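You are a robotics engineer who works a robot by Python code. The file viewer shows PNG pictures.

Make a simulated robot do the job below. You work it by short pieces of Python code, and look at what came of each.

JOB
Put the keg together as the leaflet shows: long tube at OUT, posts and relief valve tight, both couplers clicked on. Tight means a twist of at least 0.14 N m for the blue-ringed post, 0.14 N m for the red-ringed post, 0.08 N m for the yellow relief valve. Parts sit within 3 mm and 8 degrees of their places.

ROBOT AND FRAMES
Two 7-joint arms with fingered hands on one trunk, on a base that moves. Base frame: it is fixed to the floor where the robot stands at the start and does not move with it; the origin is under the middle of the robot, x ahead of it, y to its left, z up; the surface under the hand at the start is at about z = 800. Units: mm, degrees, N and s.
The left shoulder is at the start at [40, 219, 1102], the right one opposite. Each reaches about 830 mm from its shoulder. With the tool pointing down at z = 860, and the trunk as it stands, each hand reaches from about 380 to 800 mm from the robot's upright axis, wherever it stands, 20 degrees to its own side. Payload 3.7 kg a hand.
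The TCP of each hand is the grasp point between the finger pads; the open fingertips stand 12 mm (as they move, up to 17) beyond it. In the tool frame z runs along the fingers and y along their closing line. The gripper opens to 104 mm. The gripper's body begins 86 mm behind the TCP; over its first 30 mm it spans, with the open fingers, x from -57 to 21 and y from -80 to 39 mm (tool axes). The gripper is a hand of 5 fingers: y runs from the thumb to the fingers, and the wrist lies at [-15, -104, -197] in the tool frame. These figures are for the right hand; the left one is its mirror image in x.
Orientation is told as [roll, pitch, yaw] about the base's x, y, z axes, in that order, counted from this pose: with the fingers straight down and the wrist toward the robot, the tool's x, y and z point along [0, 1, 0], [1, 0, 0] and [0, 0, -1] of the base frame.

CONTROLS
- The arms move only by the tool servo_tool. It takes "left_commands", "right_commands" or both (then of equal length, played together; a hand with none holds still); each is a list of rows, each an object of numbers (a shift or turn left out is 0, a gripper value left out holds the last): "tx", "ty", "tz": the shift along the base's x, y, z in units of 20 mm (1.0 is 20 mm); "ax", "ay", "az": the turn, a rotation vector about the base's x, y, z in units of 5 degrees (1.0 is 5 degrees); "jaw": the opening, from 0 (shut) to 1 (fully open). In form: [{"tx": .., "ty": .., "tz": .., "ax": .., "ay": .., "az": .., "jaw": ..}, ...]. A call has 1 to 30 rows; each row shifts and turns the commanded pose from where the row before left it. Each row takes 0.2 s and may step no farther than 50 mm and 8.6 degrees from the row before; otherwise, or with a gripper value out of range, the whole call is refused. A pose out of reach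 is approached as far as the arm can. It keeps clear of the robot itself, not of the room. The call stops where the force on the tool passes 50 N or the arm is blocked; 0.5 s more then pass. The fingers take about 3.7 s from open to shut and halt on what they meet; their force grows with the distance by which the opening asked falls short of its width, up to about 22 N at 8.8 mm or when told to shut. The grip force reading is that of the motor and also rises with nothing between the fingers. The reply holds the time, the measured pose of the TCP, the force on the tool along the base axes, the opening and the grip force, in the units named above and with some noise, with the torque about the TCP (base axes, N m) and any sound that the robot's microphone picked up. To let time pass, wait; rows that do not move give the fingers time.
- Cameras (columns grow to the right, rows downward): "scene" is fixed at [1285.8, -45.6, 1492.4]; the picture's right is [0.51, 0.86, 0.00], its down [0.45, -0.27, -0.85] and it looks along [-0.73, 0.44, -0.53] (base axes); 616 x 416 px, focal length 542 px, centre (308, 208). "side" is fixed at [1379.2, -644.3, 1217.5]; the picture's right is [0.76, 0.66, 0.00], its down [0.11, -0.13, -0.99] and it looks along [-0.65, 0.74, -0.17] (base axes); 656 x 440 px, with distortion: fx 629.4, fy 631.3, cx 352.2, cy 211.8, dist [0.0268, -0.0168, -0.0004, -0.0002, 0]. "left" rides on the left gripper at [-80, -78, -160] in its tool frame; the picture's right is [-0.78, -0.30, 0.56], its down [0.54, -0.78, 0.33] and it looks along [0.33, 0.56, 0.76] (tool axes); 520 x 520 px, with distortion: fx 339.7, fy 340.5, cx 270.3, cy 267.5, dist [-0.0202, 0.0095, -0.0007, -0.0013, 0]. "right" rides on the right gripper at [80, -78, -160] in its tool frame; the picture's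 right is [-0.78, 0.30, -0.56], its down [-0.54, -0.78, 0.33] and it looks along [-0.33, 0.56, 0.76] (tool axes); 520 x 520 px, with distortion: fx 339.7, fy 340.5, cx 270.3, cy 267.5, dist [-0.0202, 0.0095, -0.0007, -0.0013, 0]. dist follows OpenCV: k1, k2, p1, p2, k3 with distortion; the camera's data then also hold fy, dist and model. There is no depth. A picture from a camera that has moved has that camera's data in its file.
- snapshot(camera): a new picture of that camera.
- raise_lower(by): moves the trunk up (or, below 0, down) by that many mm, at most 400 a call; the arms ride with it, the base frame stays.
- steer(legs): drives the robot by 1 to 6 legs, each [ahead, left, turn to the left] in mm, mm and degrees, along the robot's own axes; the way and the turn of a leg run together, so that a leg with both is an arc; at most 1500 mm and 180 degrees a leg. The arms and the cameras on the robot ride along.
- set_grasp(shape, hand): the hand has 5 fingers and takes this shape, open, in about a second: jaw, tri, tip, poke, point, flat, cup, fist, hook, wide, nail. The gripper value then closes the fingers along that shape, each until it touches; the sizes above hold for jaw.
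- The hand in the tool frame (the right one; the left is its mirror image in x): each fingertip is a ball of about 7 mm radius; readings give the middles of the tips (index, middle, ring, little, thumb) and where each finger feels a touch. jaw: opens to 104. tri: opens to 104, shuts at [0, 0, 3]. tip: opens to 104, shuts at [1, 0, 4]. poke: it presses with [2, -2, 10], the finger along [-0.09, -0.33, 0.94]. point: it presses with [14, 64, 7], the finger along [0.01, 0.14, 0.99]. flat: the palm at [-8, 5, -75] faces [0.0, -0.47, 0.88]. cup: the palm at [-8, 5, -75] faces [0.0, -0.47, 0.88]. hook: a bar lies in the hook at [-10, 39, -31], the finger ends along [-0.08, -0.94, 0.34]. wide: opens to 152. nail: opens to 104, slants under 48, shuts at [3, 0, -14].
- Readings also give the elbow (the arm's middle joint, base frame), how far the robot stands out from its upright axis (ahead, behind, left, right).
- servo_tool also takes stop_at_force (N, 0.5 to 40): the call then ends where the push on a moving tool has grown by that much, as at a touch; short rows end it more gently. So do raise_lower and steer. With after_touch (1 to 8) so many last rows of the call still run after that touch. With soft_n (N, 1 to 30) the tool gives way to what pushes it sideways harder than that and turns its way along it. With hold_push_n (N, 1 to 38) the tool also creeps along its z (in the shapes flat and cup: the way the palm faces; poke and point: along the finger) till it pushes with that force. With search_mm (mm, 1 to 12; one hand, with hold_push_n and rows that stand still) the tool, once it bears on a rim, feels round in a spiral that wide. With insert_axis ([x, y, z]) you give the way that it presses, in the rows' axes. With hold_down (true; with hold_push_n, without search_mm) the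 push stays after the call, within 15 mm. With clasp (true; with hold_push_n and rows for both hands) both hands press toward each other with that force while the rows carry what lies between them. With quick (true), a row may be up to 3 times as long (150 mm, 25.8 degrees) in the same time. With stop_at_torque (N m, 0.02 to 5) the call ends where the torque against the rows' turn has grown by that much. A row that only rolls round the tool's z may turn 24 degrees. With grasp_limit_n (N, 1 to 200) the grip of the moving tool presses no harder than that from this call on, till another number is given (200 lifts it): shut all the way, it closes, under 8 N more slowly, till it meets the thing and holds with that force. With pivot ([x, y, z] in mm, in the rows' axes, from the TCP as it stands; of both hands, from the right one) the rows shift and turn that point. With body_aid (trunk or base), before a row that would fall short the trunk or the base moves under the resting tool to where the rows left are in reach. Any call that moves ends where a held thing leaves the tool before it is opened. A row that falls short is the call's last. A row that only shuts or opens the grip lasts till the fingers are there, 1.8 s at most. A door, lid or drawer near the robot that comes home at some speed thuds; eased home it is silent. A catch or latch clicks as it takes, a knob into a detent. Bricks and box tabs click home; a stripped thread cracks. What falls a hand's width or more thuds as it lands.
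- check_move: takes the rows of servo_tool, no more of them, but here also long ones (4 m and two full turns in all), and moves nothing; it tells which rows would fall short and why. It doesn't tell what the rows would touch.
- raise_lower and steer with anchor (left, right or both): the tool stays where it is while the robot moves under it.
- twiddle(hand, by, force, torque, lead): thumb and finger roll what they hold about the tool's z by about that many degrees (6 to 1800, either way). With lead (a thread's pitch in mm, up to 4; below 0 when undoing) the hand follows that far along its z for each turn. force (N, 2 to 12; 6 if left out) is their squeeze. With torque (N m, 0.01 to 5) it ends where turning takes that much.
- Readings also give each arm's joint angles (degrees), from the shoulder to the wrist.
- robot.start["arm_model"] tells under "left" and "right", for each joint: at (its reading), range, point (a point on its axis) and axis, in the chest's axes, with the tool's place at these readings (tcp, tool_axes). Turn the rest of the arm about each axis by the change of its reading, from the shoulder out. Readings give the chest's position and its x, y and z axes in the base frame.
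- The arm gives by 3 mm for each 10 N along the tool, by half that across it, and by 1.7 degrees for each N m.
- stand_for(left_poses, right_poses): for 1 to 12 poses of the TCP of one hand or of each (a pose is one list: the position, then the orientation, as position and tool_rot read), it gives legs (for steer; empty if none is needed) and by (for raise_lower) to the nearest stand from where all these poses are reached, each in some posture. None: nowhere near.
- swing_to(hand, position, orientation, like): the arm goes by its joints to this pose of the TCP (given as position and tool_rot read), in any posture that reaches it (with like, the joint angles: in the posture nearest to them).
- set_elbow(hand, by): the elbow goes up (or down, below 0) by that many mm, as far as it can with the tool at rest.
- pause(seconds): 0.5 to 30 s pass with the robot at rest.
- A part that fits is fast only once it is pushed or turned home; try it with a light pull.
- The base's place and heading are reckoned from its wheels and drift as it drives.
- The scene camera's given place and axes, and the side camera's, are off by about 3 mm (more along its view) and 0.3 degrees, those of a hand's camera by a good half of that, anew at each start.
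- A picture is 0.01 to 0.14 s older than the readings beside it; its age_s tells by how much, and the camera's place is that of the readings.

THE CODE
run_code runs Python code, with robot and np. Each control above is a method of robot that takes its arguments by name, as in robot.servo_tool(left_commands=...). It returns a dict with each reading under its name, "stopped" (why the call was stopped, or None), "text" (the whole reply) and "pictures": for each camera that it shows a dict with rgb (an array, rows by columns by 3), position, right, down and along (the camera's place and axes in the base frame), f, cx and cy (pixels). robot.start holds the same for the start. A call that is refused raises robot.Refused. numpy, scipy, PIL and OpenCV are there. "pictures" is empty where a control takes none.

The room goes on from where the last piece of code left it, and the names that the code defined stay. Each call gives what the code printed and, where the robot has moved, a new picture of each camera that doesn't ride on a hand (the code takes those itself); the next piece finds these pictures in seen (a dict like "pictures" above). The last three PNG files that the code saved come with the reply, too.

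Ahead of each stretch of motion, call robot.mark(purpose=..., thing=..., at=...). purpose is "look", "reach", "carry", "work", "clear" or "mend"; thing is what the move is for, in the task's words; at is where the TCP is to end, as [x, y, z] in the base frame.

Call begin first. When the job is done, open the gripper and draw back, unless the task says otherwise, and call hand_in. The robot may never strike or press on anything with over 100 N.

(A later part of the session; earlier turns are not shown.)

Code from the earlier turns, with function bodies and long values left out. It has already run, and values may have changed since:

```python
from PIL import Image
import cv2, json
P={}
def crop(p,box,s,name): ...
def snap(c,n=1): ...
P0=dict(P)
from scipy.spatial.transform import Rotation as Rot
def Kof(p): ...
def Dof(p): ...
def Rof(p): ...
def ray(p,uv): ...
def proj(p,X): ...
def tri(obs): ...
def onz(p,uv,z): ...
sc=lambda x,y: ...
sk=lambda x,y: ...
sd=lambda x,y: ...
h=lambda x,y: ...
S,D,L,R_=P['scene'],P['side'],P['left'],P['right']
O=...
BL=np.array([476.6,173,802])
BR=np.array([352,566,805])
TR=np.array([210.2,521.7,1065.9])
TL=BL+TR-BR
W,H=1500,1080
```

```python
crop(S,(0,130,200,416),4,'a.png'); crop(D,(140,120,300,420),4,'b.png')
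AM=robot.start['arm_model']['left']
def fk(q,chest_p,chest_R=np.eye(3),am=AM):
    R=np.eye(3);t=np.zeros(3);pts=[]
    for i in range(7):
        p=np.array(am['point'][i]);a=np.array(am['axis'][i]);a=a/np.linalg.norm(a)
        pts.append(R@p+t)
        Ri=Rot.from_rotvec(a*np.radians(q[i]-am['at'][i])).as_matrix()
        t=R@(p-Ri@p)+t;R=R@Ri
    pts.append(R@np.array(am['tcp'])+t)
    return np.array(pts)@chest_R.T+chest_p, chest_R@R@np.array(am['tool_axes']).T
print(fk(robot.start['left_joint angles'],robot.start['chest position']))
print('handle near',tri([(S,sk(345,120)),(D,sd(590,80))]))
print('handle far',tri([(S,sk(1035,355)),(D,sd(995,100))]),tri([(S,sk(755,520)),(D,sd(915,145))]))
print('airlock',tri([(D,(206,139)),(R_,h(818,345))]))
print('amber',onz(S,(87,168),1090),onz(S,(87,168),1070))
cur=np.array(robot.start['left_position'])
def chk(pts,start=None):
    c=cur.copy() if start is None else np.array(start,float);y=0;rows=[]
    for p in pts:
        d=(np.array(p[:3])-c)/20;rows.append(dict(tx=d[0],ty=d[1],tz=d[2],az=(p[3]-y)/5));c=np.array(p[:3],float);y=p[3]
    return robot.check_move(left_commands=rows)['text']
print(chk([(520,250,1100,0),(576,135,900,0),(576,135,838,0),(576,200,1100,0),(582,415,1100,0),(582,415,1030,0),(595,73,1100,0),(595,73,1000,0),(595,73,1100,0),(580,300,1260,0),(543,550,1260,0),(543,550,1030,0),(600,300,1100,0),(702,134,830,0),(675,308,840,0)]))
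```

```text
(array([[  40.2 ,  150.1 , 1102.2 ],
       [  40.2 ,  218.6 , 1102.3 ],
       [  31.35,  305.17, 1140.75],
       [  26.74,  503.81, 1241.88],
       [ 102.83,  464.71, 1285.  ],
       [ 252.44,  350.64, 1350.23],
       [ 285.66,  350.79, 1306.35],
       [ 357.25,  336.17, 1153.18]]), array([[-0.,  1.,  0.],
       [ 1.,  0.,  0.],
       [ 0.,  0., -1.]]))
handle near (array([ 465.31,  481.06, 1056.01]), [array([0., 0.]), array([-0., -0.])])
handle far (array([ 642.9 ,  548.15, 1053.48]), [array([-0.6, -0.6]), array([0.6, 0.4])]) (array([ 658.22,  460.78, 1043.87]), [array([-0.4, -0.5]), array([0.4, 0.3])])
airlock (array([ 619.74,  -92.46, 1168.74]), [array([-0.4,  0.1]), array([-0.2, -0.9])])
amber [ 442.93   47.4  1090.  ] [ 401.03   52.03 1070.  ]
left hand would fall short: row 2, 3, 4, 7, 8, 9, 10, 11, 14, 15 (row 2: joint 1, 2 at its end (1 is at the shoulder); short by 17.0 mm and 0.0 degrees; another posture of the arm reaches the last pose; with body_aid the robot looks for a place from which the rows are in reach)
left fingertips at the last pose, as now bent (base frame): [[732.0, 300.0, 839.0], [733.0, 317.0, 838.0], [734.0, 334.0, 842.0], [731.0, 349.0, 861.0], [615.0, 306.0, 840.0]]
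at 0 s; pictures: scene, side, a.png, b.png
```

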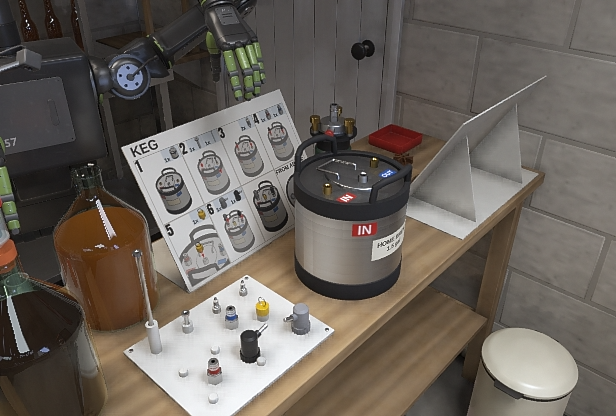

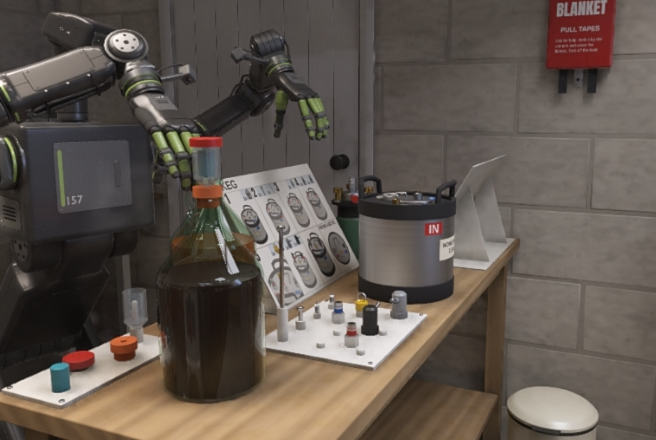

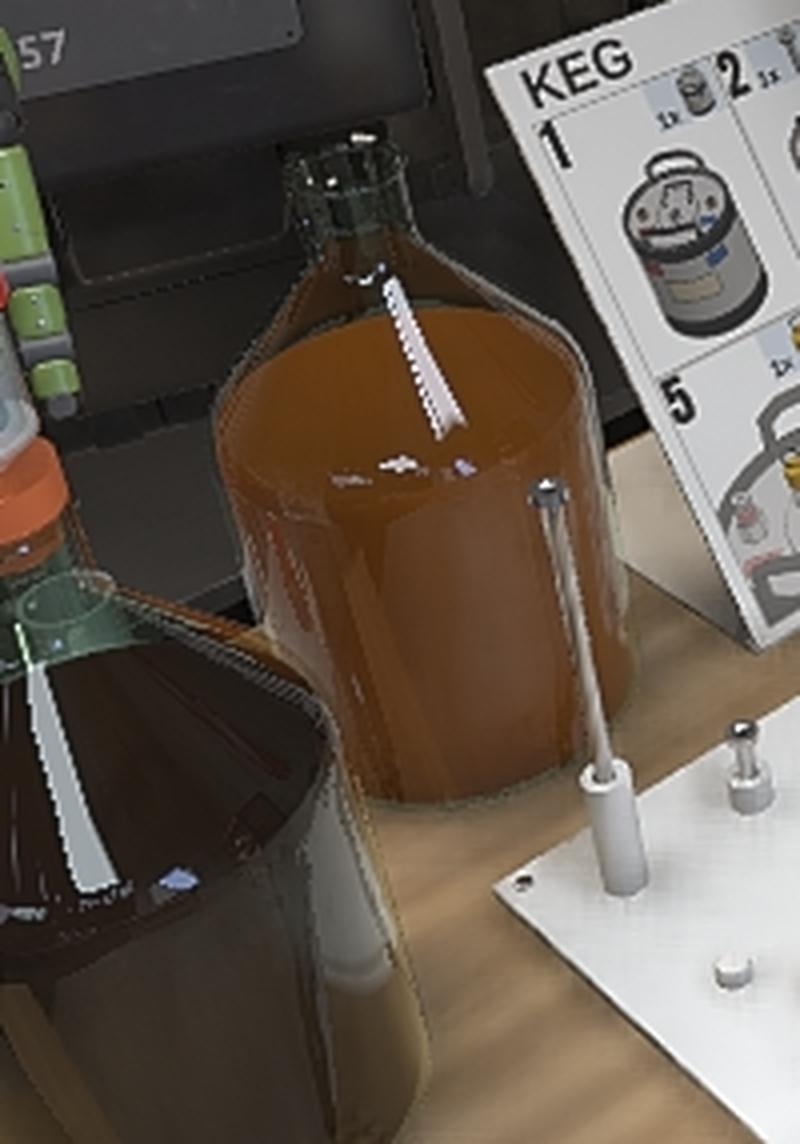

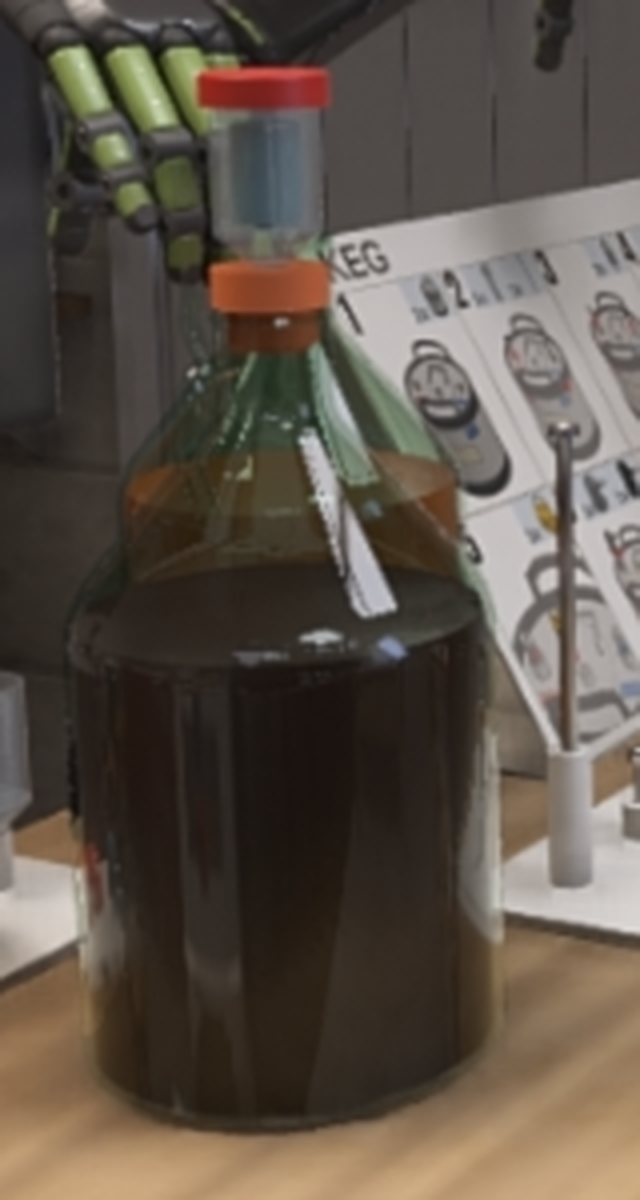

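```python
from scipy.optimize import least_squares
R0=np.array([[0,1,0],[1,0,0],[0,0,-1.]]).T
def Rtool(rpy): return Rot.from_euler('xyz',rpy,degrees=True).as_matrix()@R0
rng=np.array(AM['range'])
print('amber bottom front',onz(S,(105,130+805/4),800))
def segdist(a,b,c,d):
    s=np.linspace(0,1,30)[:,None];A=a+s*(b-a);B=c+s*(d-c)
    return np.min(np.linalg.norm(A[:,None]-B[None],axis=2))
def ik(pos,yaw,q0,cz,elz):
    cp=np.array([1.4,.8,cz]);Rt=Rtool([0,0,yaw])
    def f(q):
        pts,R=fk(q,cp)
        return np.r_[pts[-1]-pos,Rot.from_matrix(R@Rt.T).as_rotvec()*300,(pts[3,2]-elz)*0.02]
    s=least_squares(f,np.clip(q0,rng[:,0]+1,rng[:,1]-1),bounds=(rng[:,0],rng[:,1]),max_nfev=60)
    return s.x,np.linalg.norm(s.fun[:6]),fk(s.x,cp)[0]
T={'long':(595,73,1000),'short':(576,135,838),'pop1':(558,197,830),'pop2':(539,261,830),'blue':(606,206,825),'red':(702,134,825),'yel':(617,262,832),'black':(686,202,840),'grey':(675,308,840),'IN':(582,415,1030),'OUT':(543,550,1030),'OUThi':(543,550,1240),'PRV':(587,491,1035)}
for cz in [1101,1170]:
  for yaw in [-30,-60]:
    print('cz',cz,'yaw',yaw)
    for k,p in T.items():
        q,e,pts=ik(np.array(p),yaw,[104,27,-72,80,109,-79,20],cz,cz+60)
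        print(' ',k,np.round(q),round(e,1),'elbow',np.round(pts[3]),'clear',round(min(segdist(pts[3],pts[5],TL,TR),segdist(pts[1],pts[3],TL,TR))))
```

```text
amber bottom front [498.66   6.39 800.  ]
cz 1101 yaw -30
  long [102.  29. -91.  82.  85. -62.  26.] 0.0 elbow [ 320.  357. 1161.] clear 85
  short [ 105.   35. -126.   90.   81.  -30.   35.] 0.0 elbow [ 304.  386. 1161.] clear 85
  pop1 [ 107.   44. -130.   95.   84.  -27.   27.] 0.0 elbow [ 273.  427. 1161.] clear 88
  pop2 [ 111.   53. -134.   97.   92.  -25.   12.] 0.0 elbow [ 234.  464. 1161.] clear 79
  blue [ 106.   37. -133.   80.  106.  -23.    7.] 0.0 elbow [ 297.  396. 1161.] clear 86
  red [  95.   14. -129.   42.  134.  -33.  -17.] 0.0 elbow [ 352.  279. 1115.] clear 48
  yel [ 103.   42. -128.   74.  116.  -29.  -11.] 0.1 elbow [ 281.  421. 1146.] clear 74
  black [  96.   26. -123.   51.  126.  -35.  -18.] 0.0 elbow [ 333.  341. 1124.] clear 55
  grey [  96.   35. -124.   46.  138.  -40.  -37.] 0.1 elbow [ 310.  385. 1118.] clear 51
  IN [110.  58. -98.  62. 111. -70. -28.] 0.0 elbow [ 213.  479. 1161.] clear 95
  OUT [ 111.   60. -100.   37.  119.  -80.  -53.] 0.0 elbow [ 207.  483. 1161.] clear 96
  OUThi [ 127.   40.  -66.    8.   79. -101.  -55.] 46.4 elbow [ 238.  408. 1264.] clear 171
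  PRV [107.  54. -94.  39. 115. -78. -45.] 0.0 elbow [ 235.  462. 1161.] clear 92
cz 1101 yaw -60
  long [102.  28. -93.  69. 112. -62. -21.] 0.0 elbow [ 324.  348. 1161.] clear 85
  short [  99.   35. -118.   77.  125.  -36.  -36.] 0.1 elbow [ 308.  387. 1134.] clear 64
  pop1 [ 101.   43. -122.   81.  130.  -37.  -45.] 0.0 elbow [ 280.  425. 1137.] clear 68
  pop2 [ 103.   52. -125.   82.  134.  -40.  -55.] 0.1 elbow [ 246.  458. 1137.] clear 70
  blue [ 103.   32. -136.   64.  159.  -39.  -66.] 0.0 elbow [ 312.  375. 1150.] clear 76
  red [ 81.   4. -65.   7.  98. -65. -67.] 13.4 elbow [ 355.  225. 1061.] clear 6
  yel [ 100.   36. -131.   55.  157.  -48.  -71.] 0.0 elbow [ 305.  391. 1134.] clear 64
  black [ 82.  11. -61.   7.  97. -71. -72.] 3.3 elbow [ 354.  260. 1069.] clear 11
  grey [ 82.  20. -58.   7.  97. -76. -80.] 13.2 elbow [ 342.  313. 1069.] clear 12
  IN [105.  46. -92.  33. 124. -90. -68.] 0.0 elbow [ 269.  431. 1161.] clear 88
  OUT [ 104.   45.  -69.    7.   99. -103.  -90.] 26.8 elbow [ 268.  431. 1165.] clear 92
  OUThi [ 125.   40.  -61.    8.   81. -112.  -79.] 87.5 elbow [ 241.  410. 1257.] clear 166
  PRV [ 103.   39.  -74.    7.  104. -100.  -84.] 24.7 elbow [ 291.  402. 1168.] clear 92
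cz 1170 yaw -30
  long [ 103.   29. -105.   84.   84.  -49.   30.] 0.0 elbow [ 320.  358. 1230.] clear 152
  short [ 104.   26. -142.   86.   72.  -15.   52.] 0.0 elbow [ 326.  344. 1229.] clear 134
  pop1 [ 105.   36. -143.   90.   72.  -13.   43.] 0.2 elbow [ 300.  394. 1223.] clear 126
  pop2 [ 105.   47. -142.   92.   86.  -13.   20.] 0.0 elbow [ 262.  443. 1214.] clear 113
  blue [ 101.   30. -144.   75.  121.  -11.   -3.] 0.0 elbow [ 319.  365. 1211.] clear 138
  red [  87.    8. -138.   32.  152.  -29.  -30.] 0.1 elbow [ 355.  252. 1138.] clear 80
  yel [  96.   38. -133.   69.  125.  -20.  -19.] 0.0 elbow [ 298.  404. 1186.] clear 119
  black [  89.   22. -128.   44.  137.  -29.  -27.] 0.4 elbow [ 340.  322. 1156.] clear 95
  grey [  91.   28. -138.   39.  164.  -34.  -53.] 0.1 elbow [ 326.  358. 1160.] clear 98
  IN [ 112.   60. -116.   67.  121.  -56.  -31.] 0.0 elbow [ 206.  483. 1230.] clear 164
  OUT [ 115.   62. -127.   44.  140.  -67.  -59.] 0.0 elbow [ 195.  490. 1230.] clear 164
  OUThi [121.  42. -68.   8.  83. -99. -58.] 20.1 elbow [ 249.  417. 1305.] clear 211
  PRV [ 109.   57. -116.   46.  131.  -64.  -49.] 0.1 elbow [ 223.  473. 1225.] clear 157
cz 1170 yaw -60
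  long [ 103.   28. -108.   72.  120.  -48.  -25.] 0.0 elbow [ 324.  348. 1230.] clear 152
  short [  97.   29. -131.   73.  144.  -26.  -52.] 0.0 elbow [ 324.  361. 1191.] clear 123
  pop1 [  99.   36. -136.   76.  154.  -26.  -65.] 0.1 elbow [ 302.  396. 1198.] clear 128
  pop2 [  94.   49. -125.   77.  140.  -34.  -63.] 0.1 elbow [ 261.  447. 1174.] clear 104
  blue [  94.   30. -135.   58.  164.  -36.  -74.] 0.0 elbow [ 323.  363. 1175.] clear 110
  red [ 75.   4. -67.   7. 102. -58. -71.] 23.9 elbow [ 349.  224. 1095.] clear 42
  yel [  91.   32. -132.   48.  164.  -45.  -79.] 0.0 elbow [ 317.  375. 1162.] clear 99
  black [ 76.  11. -63.   7. 100. -65. -76.] 12.4 elbow [ 348.  259. 1102.] clear 49
  grey [ 75.  20. -57.   7.  99. -70. -84.] 22.1 elbow [ 337.  311. 1103.] clear 51
  IN [ 108.   48. -120.   41.  146.  -77.  -75.] 0.0 elbow [ 258.  442. 1230.] clear 157
  OUT [ 95.  46. -62.   7.  96. -99. -94.] 18.7 elbow [ 272.  434. 1200.] clear 131
  OUThi [ 119.   42.  -63.    8.   85. -110.  -82.] 62.0 elbow [ 252.  418. 1299.] clear 207
  PRV [ 95.  39. -61.   7.  96. -96. -88.] 16.2 elbow [ 296.  405. 1202.] clear 132
at 0 s; pictures: none, as the robot has not moved
```

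```python
last=None
def show(r,full=False):
    global last; last=r
    if full: print(r['text']); return
    pts,_=fk(r['left_joint angles'],np.array(r['chest position']),np.array(r['chest axes']).T)
    print('t',r['time_s'],'stop',r['stopped'],'| pos',r['left_position'],'rot',r['left_tool_rot'],'F',r['left_ft_force'],'T',r['left_ft_torque'],'gap',r['left_finger_gap'],'grip',r['left_grasp_force'])
    print('   q',r['left_joint angles'],'elbow',r['left_elbow'],'chest',r['chest position'],'leaflet clear',round(min(segdist(pts[3],pts[5],TL,TR),segdist(pts[1],pts[3],TL,TR))))
    ex={k:v for k,v in r.items() if k not in robot.start}
    if ex: print('   ',ex)
robot.mark(purpose='clear',thing='right hand away from the airlock',at=[468,-104,1106])
r=robot.servo_tool(right_commands=[dict(tx=-2.5/4,ty=-1.5/4,tz=0.5/4)]*4); print(r['right_position'],r['stopped'])
robot.mark(purpose='reach',thing='long tube',at=[575,110,1130])
show(robot.raise_lower(by=110))
show(robot.set_grasp(shape='tip',hand='left'),True)
V=[P0['left'],snap('left',4)]
crop(V[-1],(0,0,520,520),2,'a.png')
q1,e,pts=ik(np.array([585,100,1110]),-30,[103,29,-105,84,84,-49,30],1211,1300);print(q1,e,pts[3])
q0=np.array(last['left_joint angles'])
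for s in np.linspace(0,1,8):
    pts,R=fk(q0+s*(q1-q0),np.array(last['chest position']));print(pts[-1],pts[3],pts[-1]+R@np.array([-80,-78,-160]))
```

```text
[468.7, -104.9, 1106.8] None
t 3.8 stop None | pos [358.5, 337.8, 1261.3] rot [-0.2, 0.1, 0.0] F [-0.2, 0.0, -0.1] T [-0.02, 0.02, 0.0] gap 103.7 grip 0.0
   q [13.0, 114.1, 24.8, 117.4, 109.2, -79.1, 35.7] elbow [25.6, 504.0, 1348.4] chest [1.1, 2.4, 1212.8] leaflet clear 294
time_s: 4.7
left_position: [358.2, 338.8, 1261.4]
left_tool_rot: [-0.1, 0.1, 0.1]
left_ft_force: [0.1, -0.3, 0.1]
left_ft_torque: [-0.02, 0.04, -0.05]
left_finger_gap: 103.3
left_grasp_force: 0.1
left_shape: tip
left_fingertips: [[-1.0, 58.3, 2.7], [9.8, -3.8, -45.1], [25.5, -7.8, -51.8], [36.6, -9.5, -56.5], [-0.3, -59.3, 1.3]]
left_joint angles: [13.0, 114.2, 24.9, 117.3, 109.3, -79.1, 35.7]
left_elbow: [25.6, 504.0, 1348.4]
right_position: [468.8, -104.9, 1217.2]
right_tool_rot: [-0.2, 0.2, 0.0]
right_ft_force: [0.1, -0.6, 0.2]
right_ft_torque: [-0.03, 0.01, -0.01]
right_finger_gap: 103.6
right_grasp_force: 0.1
right_shape: jaw
right_fingertips: [[6.3, 58.0, 2.8], [-10.6, 58.3, 3.9], [-28.2, 58.8, 0.4], [-43.7, 56.9, -19.9], [-0.2, -59.0, 2.0]]
right_joint angles: [108.4, 34.8, -72.8, 107.6, -102.7, 100.5, -110.7]
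right_elbow: [296.5, -383.6, 1303.5]
trunk travel left (down, up): [-450.0, 22.0]
robot x, y, heading: [-3.5, 1.0, 0.1]
stands out: [544.0, 307.0, 584.0, 452.0]
chest position: [2.6, 0.4, 1212.3]
chest axes: [[1.0, 0.0, -0.0014], [0.0, 1.0, -0.001], [0.0014, 0.001, 1.0]]
[ 109.49   33.72 -102.01   85.7    91.61  -55.95   24.79] 5.221763635257663e-13 [ 300.41  378.35 1300.  ]
[ 358.18  335.91 1264.07] [  27.92  503.89 1351.78] [ 279.92  255.93 1423.95]
[ 381.83  373.68 1236.35] [  26.54  527.01 1286.81] [ 301.73  328.06 1408.35]
[ 418.43  373.94 1196.56] [  54.45  535.38 1228.4 ] [ 336.18  363.6  1373.23]
[ 463.7   334.77 1159.77] [ 105.43  528.55 1189.08] [ 382.75  352.72 1336.43]
[ 506.2   266.59 1134.22] [ 168.4   507.29 1177.19] [ 429.05  298.96 1310.53]
[ 537.51  189.69 1118.65] [ 229.96  473.38 1195.16] [ 461.08  218.3  1295.92]
[ 560.28  127.77 1109.31] [ 277.48  429.32 1239.36] [ 474.59  134.03 1284.53]
[ 586.2   99.6 1111.3] [ 301.61  377.95 1301.3 ] [ 478.65   69.32 1271.3 ]
at 5 s; pictures: scene, side, a.png
```

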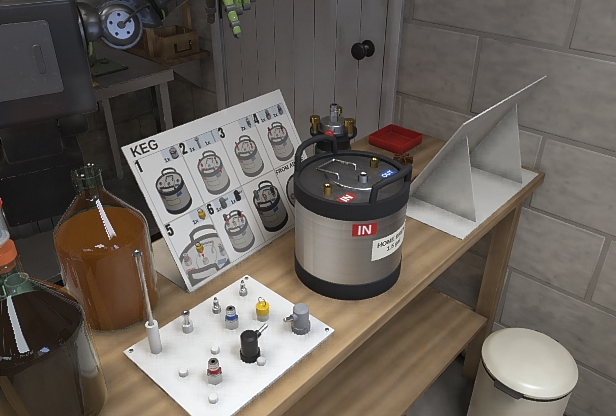

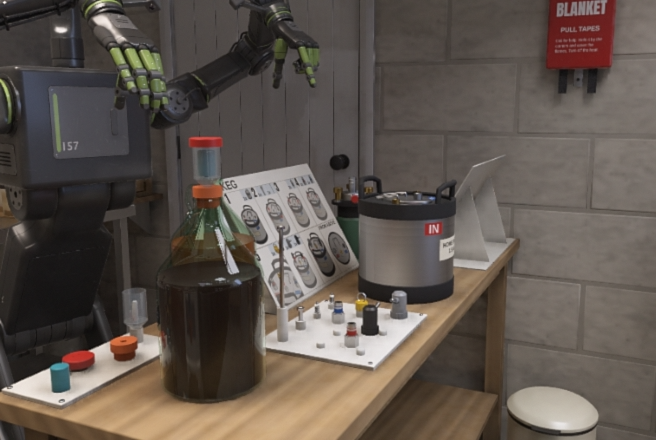

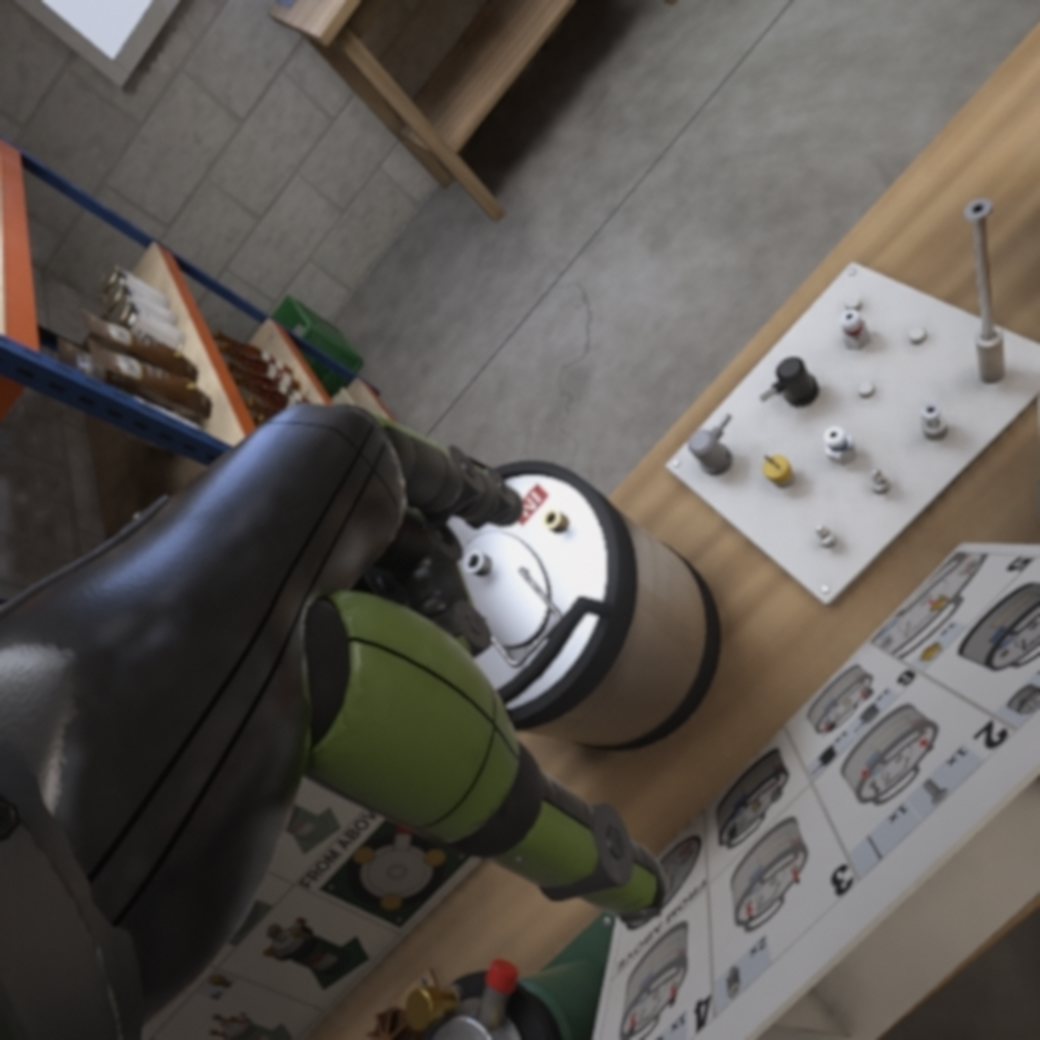

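```python
robot.mark(purpose='reach',thing='long tube',at=[585,100,1090])
q1,e,pts=ik(np.array([585,100,1090]),-30,q1,1211,1300)
show(robot.swing_to(hand='left',position=[585,100,1090],orientation=[0,0,-30],like=[float(x) for x in q1]))
def snap(c,n=4):
    acc=None;ps=[];rs=[]
    for i in range(n):
        r=robot.snapshot(camera=c);p=r['pictures'][c];ps.append(p);rs.append(r)
        acc=p['rgb'].astype(float) if acc is None else acc+p['rgb']
    p=dict(p); p['rgb']=np.clip(acc/n+.5,0,255).astype(np.uint8)
    for k in ['position','right','down','along']: p[k]=np.mean([x[k] for x in ps],axis=0)
    p['sd']=np.std([x['position'] for x in ps],axis=0)
    if 'left_position' in r:
        p['tcp']=np.mean([x['left_position'] for x in rs],axis=0);p['rot']=np.mean([x['left_tool_rot'] for x in rs],axis=0)
    return p
V.append(snap('left',6));print({k:v for k,v in V[-1].items() if k!='rgb'})
print(robot.snapshot(camera='left')['text'])
crop(V[-1],(0,0,520,520),2,'a.png')
```

```text
t 9.4 stop None | pos [584.5, 99.7, 1089.2] rot [-0.3, -0.1, -30.0] F [0.3, 0.0, -0.2] T [0.03, 0.03, -0.01] gap 103.9 grip 0.1
   q [107.7, 34.6, -102.3, 87.9, 88.8, -54.3, 26.9] elbow [299.7, 383.4, 1292.3] chest [4.1, 0.1, 1211.1] leaflet clear 206
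{'position': array([ 478.9,   68.6, 1250.9]), 'right': array([-0.64, -0.53, -0.55]), 'down': array([-0.4 ,  0.85, -0.34]), 'along': array([ 0.65,  0.01, -0.76]), 'f': 339.7, 'cx': 270.3, 'cy': 267.5, 'fy': 340.5, 'dist': array([-0.02,  0.01, -0.  , -0.  ,  0.  ]), 'model': 'radial', 'age_s': 0.048, 'sd': array([0., 0., 0.])}
taken
at 9 s; pictures: scene, side, a.png
```

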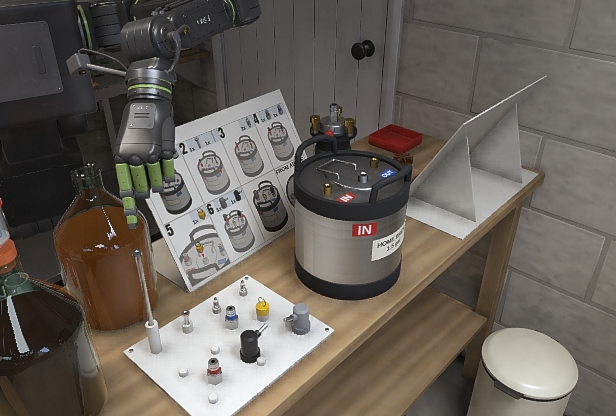

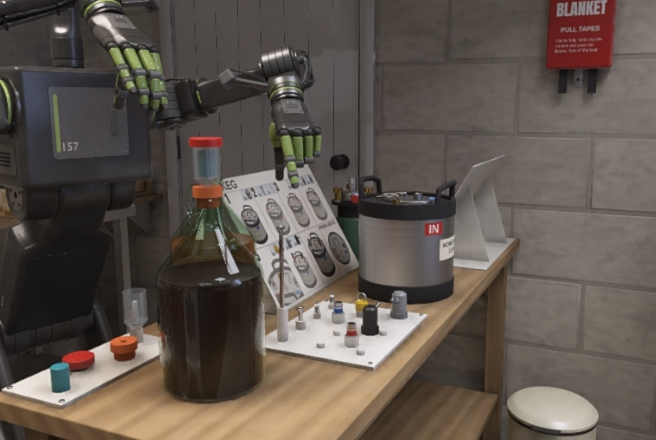

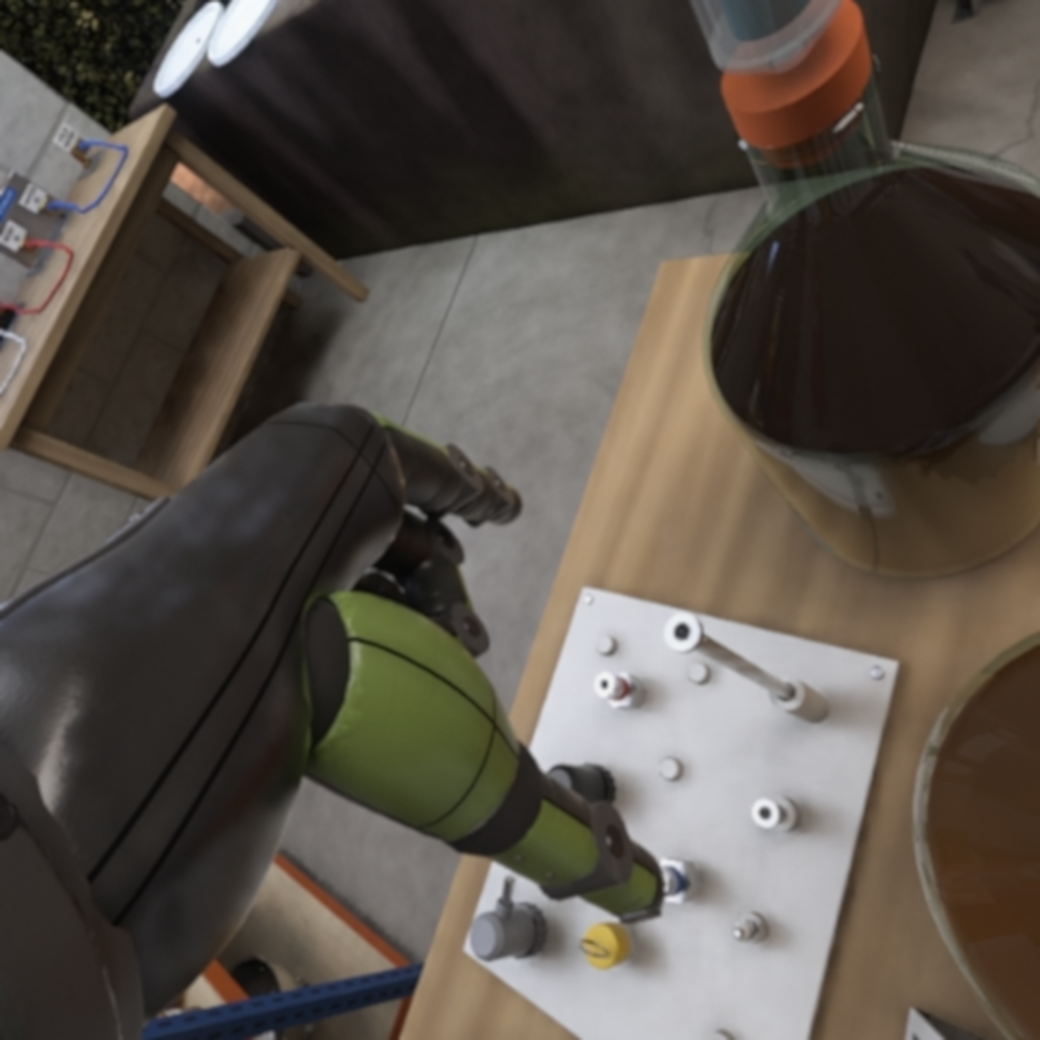

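```python
from PIL import ImageDraw
def tiles(items,name,half=16,s=10,cols=4):
    n=len(items);rows=(n+cols-1)//cols;w=2*half*s
    out=Image.new('RGB',(cols*w,rows*w))
    for i,(lab,p,uv) in enumerate(items):
        M=np.array([[1/s,0,uv[0]-half-0.5+0.5/s],[0,1/s,uv[1]-half-0.5+0.5/s]])
        t=cv2.warpAffine(p['rgb'],M,(w,w),flags=cv2.INTER_CUBIC|cv2.WARP_INVERSE_MAP)
        im=Image.fromarray(t);d=ImageDraw.Draw(im);c=w/2
        for a,b in [((c-9,c),(c-3,c)),((c+3,c),(c+9,c)),((c,c-9),(c,c-3)),((c,c+3),(c,c+9))]: d.line([a,b],fill=(0,255,0))
        d.text((3,3),'%s %.1f %.1f'%(lab,uv[0],uv[1]),fill=(255,0,255));d.rectangle([0,0,w-1,w-1],outline=(0,0,0))
        out.paste(im,((i%cols)*w,(i//cols)*w))
    out.save(name)
def dark(p,uv,r=3.0):
    g=p['rgb'].astype(float).mean(2);yy,xx=np.mgrid[:g.shape[0],:g.shape[1]];xx=xx+.5;yy=yy+.5;uv=np.array(uv,float)
    for i in range(6):
        m=np.hypot(xx-uv[0],yy-uv[1])<=r
        lo,hi=g[m].min(),g[m].max();w=np.clip((lo+hi)/2-g,0,None)*m
        uv=np.array([(w*xx).sum(),(w*yy).sum()])/w.sum()
    return uv
views={'S':S,'D':D,'R':R_,'L0':V[0],'L1':V[1],'L2':V[2]}
OB={k:{} for k in O}
for k,o in O.items():
    for p,uv in o:
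        OB[k][[n for n,v in views.items() if v is p][0]]=np.array(uv)
for k in ['scr3','scr4','trayc3','trayc4','trayc2']: OB[k]={}
def add(v,**kw):
    for k,uv in kw.items(): OB.setdefault(k,{})[v]=np.array(uv,float)
add('L2',long=dark(V[2],h(682,632),4),short=dark(V[2],h(765,813)),red=dark(V[2],h(604,685),2.5),pop1=h(738,933),yel=h(602,946),grey=h(486,939),scr3=h(587,600),scr4=h(876,672),trayc3=h(582,587),trayc4=h(899,660))
add('L1',long=dark(V[1],h(978,209),2),short=dark(V[1],h(931,410),2),red=dark(V[1],h(851,317),1.7),blue=dark(V[1],h(835,435),1.7),pop1=h(877,472),pop2=h(821,529),yel=h(777,466),black=h(791,369),grey=h(702,442),IN=dark(V[1],h(553,521),2.5),PRV=dark(V[1],h(475,562),2.5),trayscrew=h(677,464),trayscrew2=h(826,588),scr3=h(853,271),trayc1=h(667,465),trayc2=h(828,603),trayc3=h(853,262))
add('L0',short=dark(V[0],h(913,337),2),red=dark(V[0],h(822,238),2),blue=dark(V[0],h(803,371),2),scr3=h(827,194),trayc3=h(828,184),trayc2=h(793,568))
add('S',scr4=sc(79,553),trayc4=sc(40,556),trayc2=sc(660,171))
add('D',scr3=sd(576,1014),trayc3=sd(595,1039))
add('R',long=dark(R_,h(151,337),5),red=dark(R_,h(132,315),2.5),scr3=h(241,319),scr4=h(151,586),trayc3=h(257,316),trayc4=h(164,604))
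def adj(p,d,e=None):
    R=Rof(p);u,_,vt=np.linalg.svd(R);R=u@vt
    pos=p['position']+R@d[:3];R=R@Rot.from_rotvec(np.radians(d[3:])).as_matrix()
    if e is not None:
        pos=pos+e[:3];R=Rot.from_rotvec(np.radians(e[3:])).as_matrix()@R
    q=dict(p);q['position']=pos;q['right'],q['down'],q['along']=R.T;return q
X={k:tri([(views[v],uv) for v,uv in o.items()])[0] for k,o in OB.items()}
SIG={}
def bundle(verbose=True):
    global CAL,A
    ks=[k for k in OB if len(OB[k])>1];lv=[v for v in views if v[0]=='L']
    for k in ks:
        if k not in X: X[k]=tri([(views[v],uv) for v,uv in OB[k].items()])[0]
    def un(x):
        cal={c:x[6*i:6*i+6] for i,c in enumerate('SDRL')};e={v:x[24+6*i:30+6*i] for i,v in enumerate(lv)}
        return cal,e,x[24+6*len(lv):].reshape(-1,3)
    def f(x):
        cal,e,pts=un(x);res=[]
        for v in views:
            a=adj(views[v],cal[v[0]],e.get(v));ii=[i for i,k in enumerate(ks) if v in OB[k]]
            if ii: res.append(((proj(a,pts[ii])-np.array([OB[ks[i]][v] for i in ii]))/np.array([SIG.get((ks[i],v),0.4) for i in ii])[:,None]).ravel())
        for c in 'SD': res.append(cal[c]/np.array([2.5,2.5,5,.25,.25,.25]))
        for c in 'RL': res.append(cal[c]/np.array([1.3,1.3,2.5,.15,.15,.15]))
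        for v in lv: res.append(e[v]/np.array([.3,.3,.3,.05,.05,.05]))
        return np.concatenate(res)
    s=least_squares(f,np.r_[np.zeros(24+6*len(lv)),np.concatenate([X[k] for k in ks])],loss='soft_l1',f_scale=1.5)
    CAL,e,pts=un(s.x);sig=np.sqrt(np.diag(np.linalg.inv(s.jac.T@s.jac)));sp=un(sig)[2]
    A={v:adj(views[v],CAL[v[0]],e.get(v)) for v in views}
    print(CAL)
    for i,k in enumerate(ks):
        X[k]=pts[i]
        if verbose is True or k in verbose: print(k,pts[i],'+-',sp[i],{v:round(float(np.linalg.norm(proj(A[v],pts[i])[0]-uv)),1) for v,uv in OB[k].items()})
bundle()
tiles([(k+v,views[v],OB[k][v]) for k,v in [('long','L2'),('short','L2'),('red','L2'),('pop1','L2'),('yel','L2'),('grey','L2'),('IN','L1'),('PRV','L1'),('long','R'),('long','S'),('long','D'),('long','L0')]],'a.png')
```

```text
{'S': array([0.35, 0.03, 0.94, 0.09, 0.07, 0.08]), 'D': array([ 0.73,  0.73, -6.41, -0.07,  0.01,  0.06]), 'R': array([ 1.53,  0.04, -0.62,  0.18,  0.07, -0.03]), 'L': array([ 1.11,  0.29, -0.21, -0.04,  0.06, -0.03])}
long [ 595.35   72.76 1010.88] +- [1.34 0.97 1.67] {'S': 0.2, 'D': 0.3, 'L0': 0.1, 'R': 0.1, 'L2': 0.0, 'L1': 0.1}
short [576.1  135.33 847.61] +- [1.43 1.13 2.04] {'S': 0.4, 'D': 0.3, 'L0': 0.1, 'L2': 0.1, 'L1': 0.2}
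pop1 [557.52 197.28 839.32] +- [1.43 1.2  2.09] {'S': 0.1, 'D': 0.2, 'L0': 0.1, 'L2': 0.2, 'L1': 0.5}
pop2 [538.48 260.73 838.5 ] +- [1.51 1.29 2.17] {'S': 0.1, 'D': 0.2, 'L0': 0.1, 'L1': 0.2}
blue [606.06 206.65 847.03] +- [1.56 1.23 2.05] {'S': 0.2, 'D': 0.1, 'L0': 0.1, 'L1': 0.3}
red [703.32 133.33 847.25] +- [1.61 1.18 1.94] {'S': 0.2, 'D': 0.1, 'L0': 0.3, 'R': 0.5, 'L2': 0.1, 'L1': 0.4}
yel [616.63 261.79 837.54] +- [1.58 1.33 2.1 ] {'S': 0.5, 'D': 0.5, 'L0': 0.3, 'L2': 0.7, 'L1': 0.4}
black [686.34 202.47 855.  ] +- [1.66 1.26 2.  ] {'S': 0.2, 'D': 0.6, 'L0': 0.7, 'L1': 0.1}
grey [674.87 308.04 854.27] +- [1.68 1.41 2.06] {'S': 0.5, 'D': 1.0, 'L0': 0.1, 'L2': 0.2, 'L1': 0.4}
IN [ 580.46  419.74 1018.4 ] +- [1.62 1.51 1.96] {'S': 0.2, 'D': 0.4, 'L1': 0.3}
OUT [ 539.15  556.12 1016.82] +- [3.15 3.25 2.59] {'S': 0.4, 'D': 0.5}
PRV [ 585.34  494.94 1023.04] +- [1.69 1.68 2.02] {'S': 0.1, 'D': 0.4, 'L1': 0.3}
trayc1 [709.88 355.49 806.32] +- [1.85 1.54 2.21] {'S': 0.2, 'D': 0.2, 'L0': 0.3, 'L1': 0.5}
trayscrew [702.2  345.02 807.98] +- [1.84 1.53 2.2 ] {'S': 0.3, 'D': 0.2, 'L0': 0.7, 'L1': 0.5}
trayscrew2 [500.14 284.93 808.48] +- [1.51 1.37 2.31] {'S': 0.1, 'D': 0.2, 'L0': 0.4, 'L1': 0.4}
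leafTR [ 203.15  528.86 1063.54] +- [4.18 3.49 2.71] {'S': 0.1, 'D': 0.2}
scr3 [776.77  95.16 808.38] +- [1.79 1.24 2.01] {'L2': 0.4, 'L1': 0.3, 'L0': 0.2, 'D': 0.3, 'R': 0.2}
scr4 [574.85  34.79 808.45] +- [1.4  1.11 2.32] {'L2': 0.3, 'S': 0.3, 'R': 0.3}
trayc3 [789.31  88.71 805.65] +- [1.81 1.25 2.01] {'L2': 0.5, 'L1': 0.3, 'L0': 0.4, 'D': 0.1, 'R': 0.1}
trayc4 [568.49  22.66 808.  ] +- [1.4  1.11 2.33] {'L2': 0.5, 'S': 0.2, 'R': 0.4}
trayc2 [488.15 291.28 806.36] +- [1.54 1.4  2.46] {'L1': 0.7, 'L0': 0.4, 'S': 0.2}
at 9 s; pictures: a.png
```

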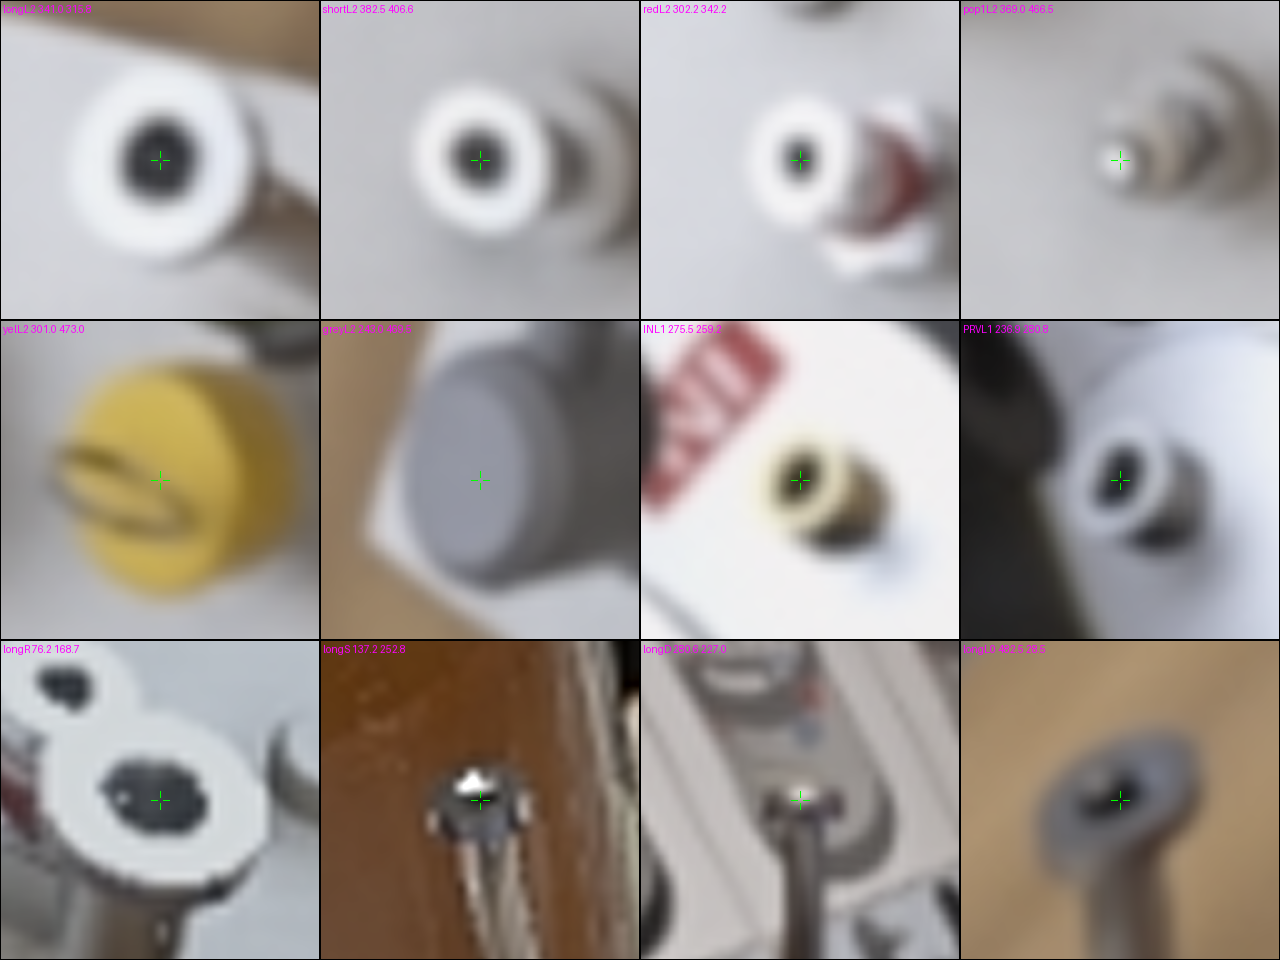

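```python
from scipy.ndimage import gaussian_filter1d
def pose(): return np.array(last['left_position'],float),np.array(last['left_tool_rot'],float)
JAW=[1.0]
def plan(wps,jaw=None,v=180,rnd=20,n=None,jaw_span=(0,1),start=None):
    p0,r0=pose() if start is None else start
    W=[np.r_[p0,r0]]
    for w in wps:
        w=list(w);W.append(np.array(w[:3]+([0,0,w[3]] if len(w)==4 else w[3:]),float))
    W=np.array(W);dl=np.sqrt((np.diff(W[:,:3],axis=0)**2).sum(1)+(np.diff(W[:,3:],axis=0)**2).sum(1)*16)+1e-6
    s=np.r_[0,np.cumsum(dl)];Lg=s[-1];N=max(int(Lg*2),20);ss=np.linspace(0,Lg,N)
    Q=np.array([np.interp(ss,s,W[:,i]) for i in range(6)]).T
    if len(W)>2 and rnd>0:
        E=np.r_[2*Q[0]-Q[:0:-1],Q,2*Q[-1]-Q[-2::-1]];Q=gaussian_filter1d(E,rnd*N/Lg/2,axis=0,mode='nearest')[N-1:2*N-1]
    if n is None: n=int(np.clip(np.ceil(Lg/v/0.2*1.3)+1,2,30))
    t=np.linspace(0,1,n+1);u=0.25*t+0.75*(3*t**2-2*t**3)
    Z=np.array([np.interp(u*Lg,ss,Q[:,i]) for i in range(6)]).T;rows=[]
    for i in range(n):
        d=(Z[i+1,:3]-Z[i,:3])/20;a=np.degrees(Rot.from_matrix(Rtool(Z[i+1,3:])@Rtool(Z[i,3:]).T).as_rotvec())/5
        row=dict(zip(['tx','ty','tz','ax','ay','az'],[float(x) for x in np.r_[d,a]]))
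        if jaw is not None:
            k=np.clip((t[i+1]-jaw_span[0])/(jaw_span[1]-jaw_span[0]),0,1)
            if k>0: row['jaw']=float(JAW[0]+(jaw-JAW[0])*k)
        rows.append(row)
    return rows,W[-1]
CMD=[None]
def go(wps,jaw=None,v=180,rnd=20,n=None,jaw_span=(0,1),fresh=False,**kw):
    st=None if (fresh or CMD[0] is None) else (CMD[0][:3],CMD[0][3:])
    rows,end=plan(wps,jaw,v,rnd,n,jaw_span,st)
    c=robot.check_move(left_commands=rows)['text']
    if 'short' in c.split('\n')[0] and 'would fall short' in c: print(c); raise RuntimeError('short')
    r=robot.servo_tool(left_commands=rows,**kw)
    if jaw is not None: JAW[0]=jaw
    CMD[0]=None if r['stopped'] else end
    show(r);return r
def look(n=5):
    p=snap('left',n);k='L%d'%len(V);V.append(p);views[k]=p;p['tcp']=pose()[0];p['rot']=pose()[1];p['tips']=np.array(last['left_fingertips']);A[k]=adj(p,CAL['L']);print(k);return k
robot.mark(purpose='reach',thing='long tube',at=[595,73,999])
go([(595.3,72.8,1032,-30)],jaw=0.3,n=12,jaw_span=(0,.6))
k=look();print(last['left_fingertips'])
crop(V[-1],(200,240,440,480),4,'a.png')
print(proj(A[k],X['long']))
```

```text
t 12.3 stop None | pos [596.7, 74.0, 1031.9] rot [0.1, 0.1, -30.0] F [0.2, -0.3, -0.2] T [0.0, 0.01, 0.04] gap 31.2 grip 0.1
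   q [101.5, 29.8, -103.9, 85.1, 82.2, -49.6, 31.2] elbow [321.4, 359.4, 1264.4] chest [4.2, 0.0, 1211.1] leaflet clear 187
    {"left joints allow a turn about the tool's z of": [80.0, -120.0]}
L3
[[-0.3, 22.1, 3.9], [9.4, -4.3, -47.6], [24.2, -7.2, -56.2], [36.4, -8.8, -62.6], [0.0, -22.3, 2.7]]
[[296.79 336.56]]
at 12 s; pictures: scene, side, a.png
```

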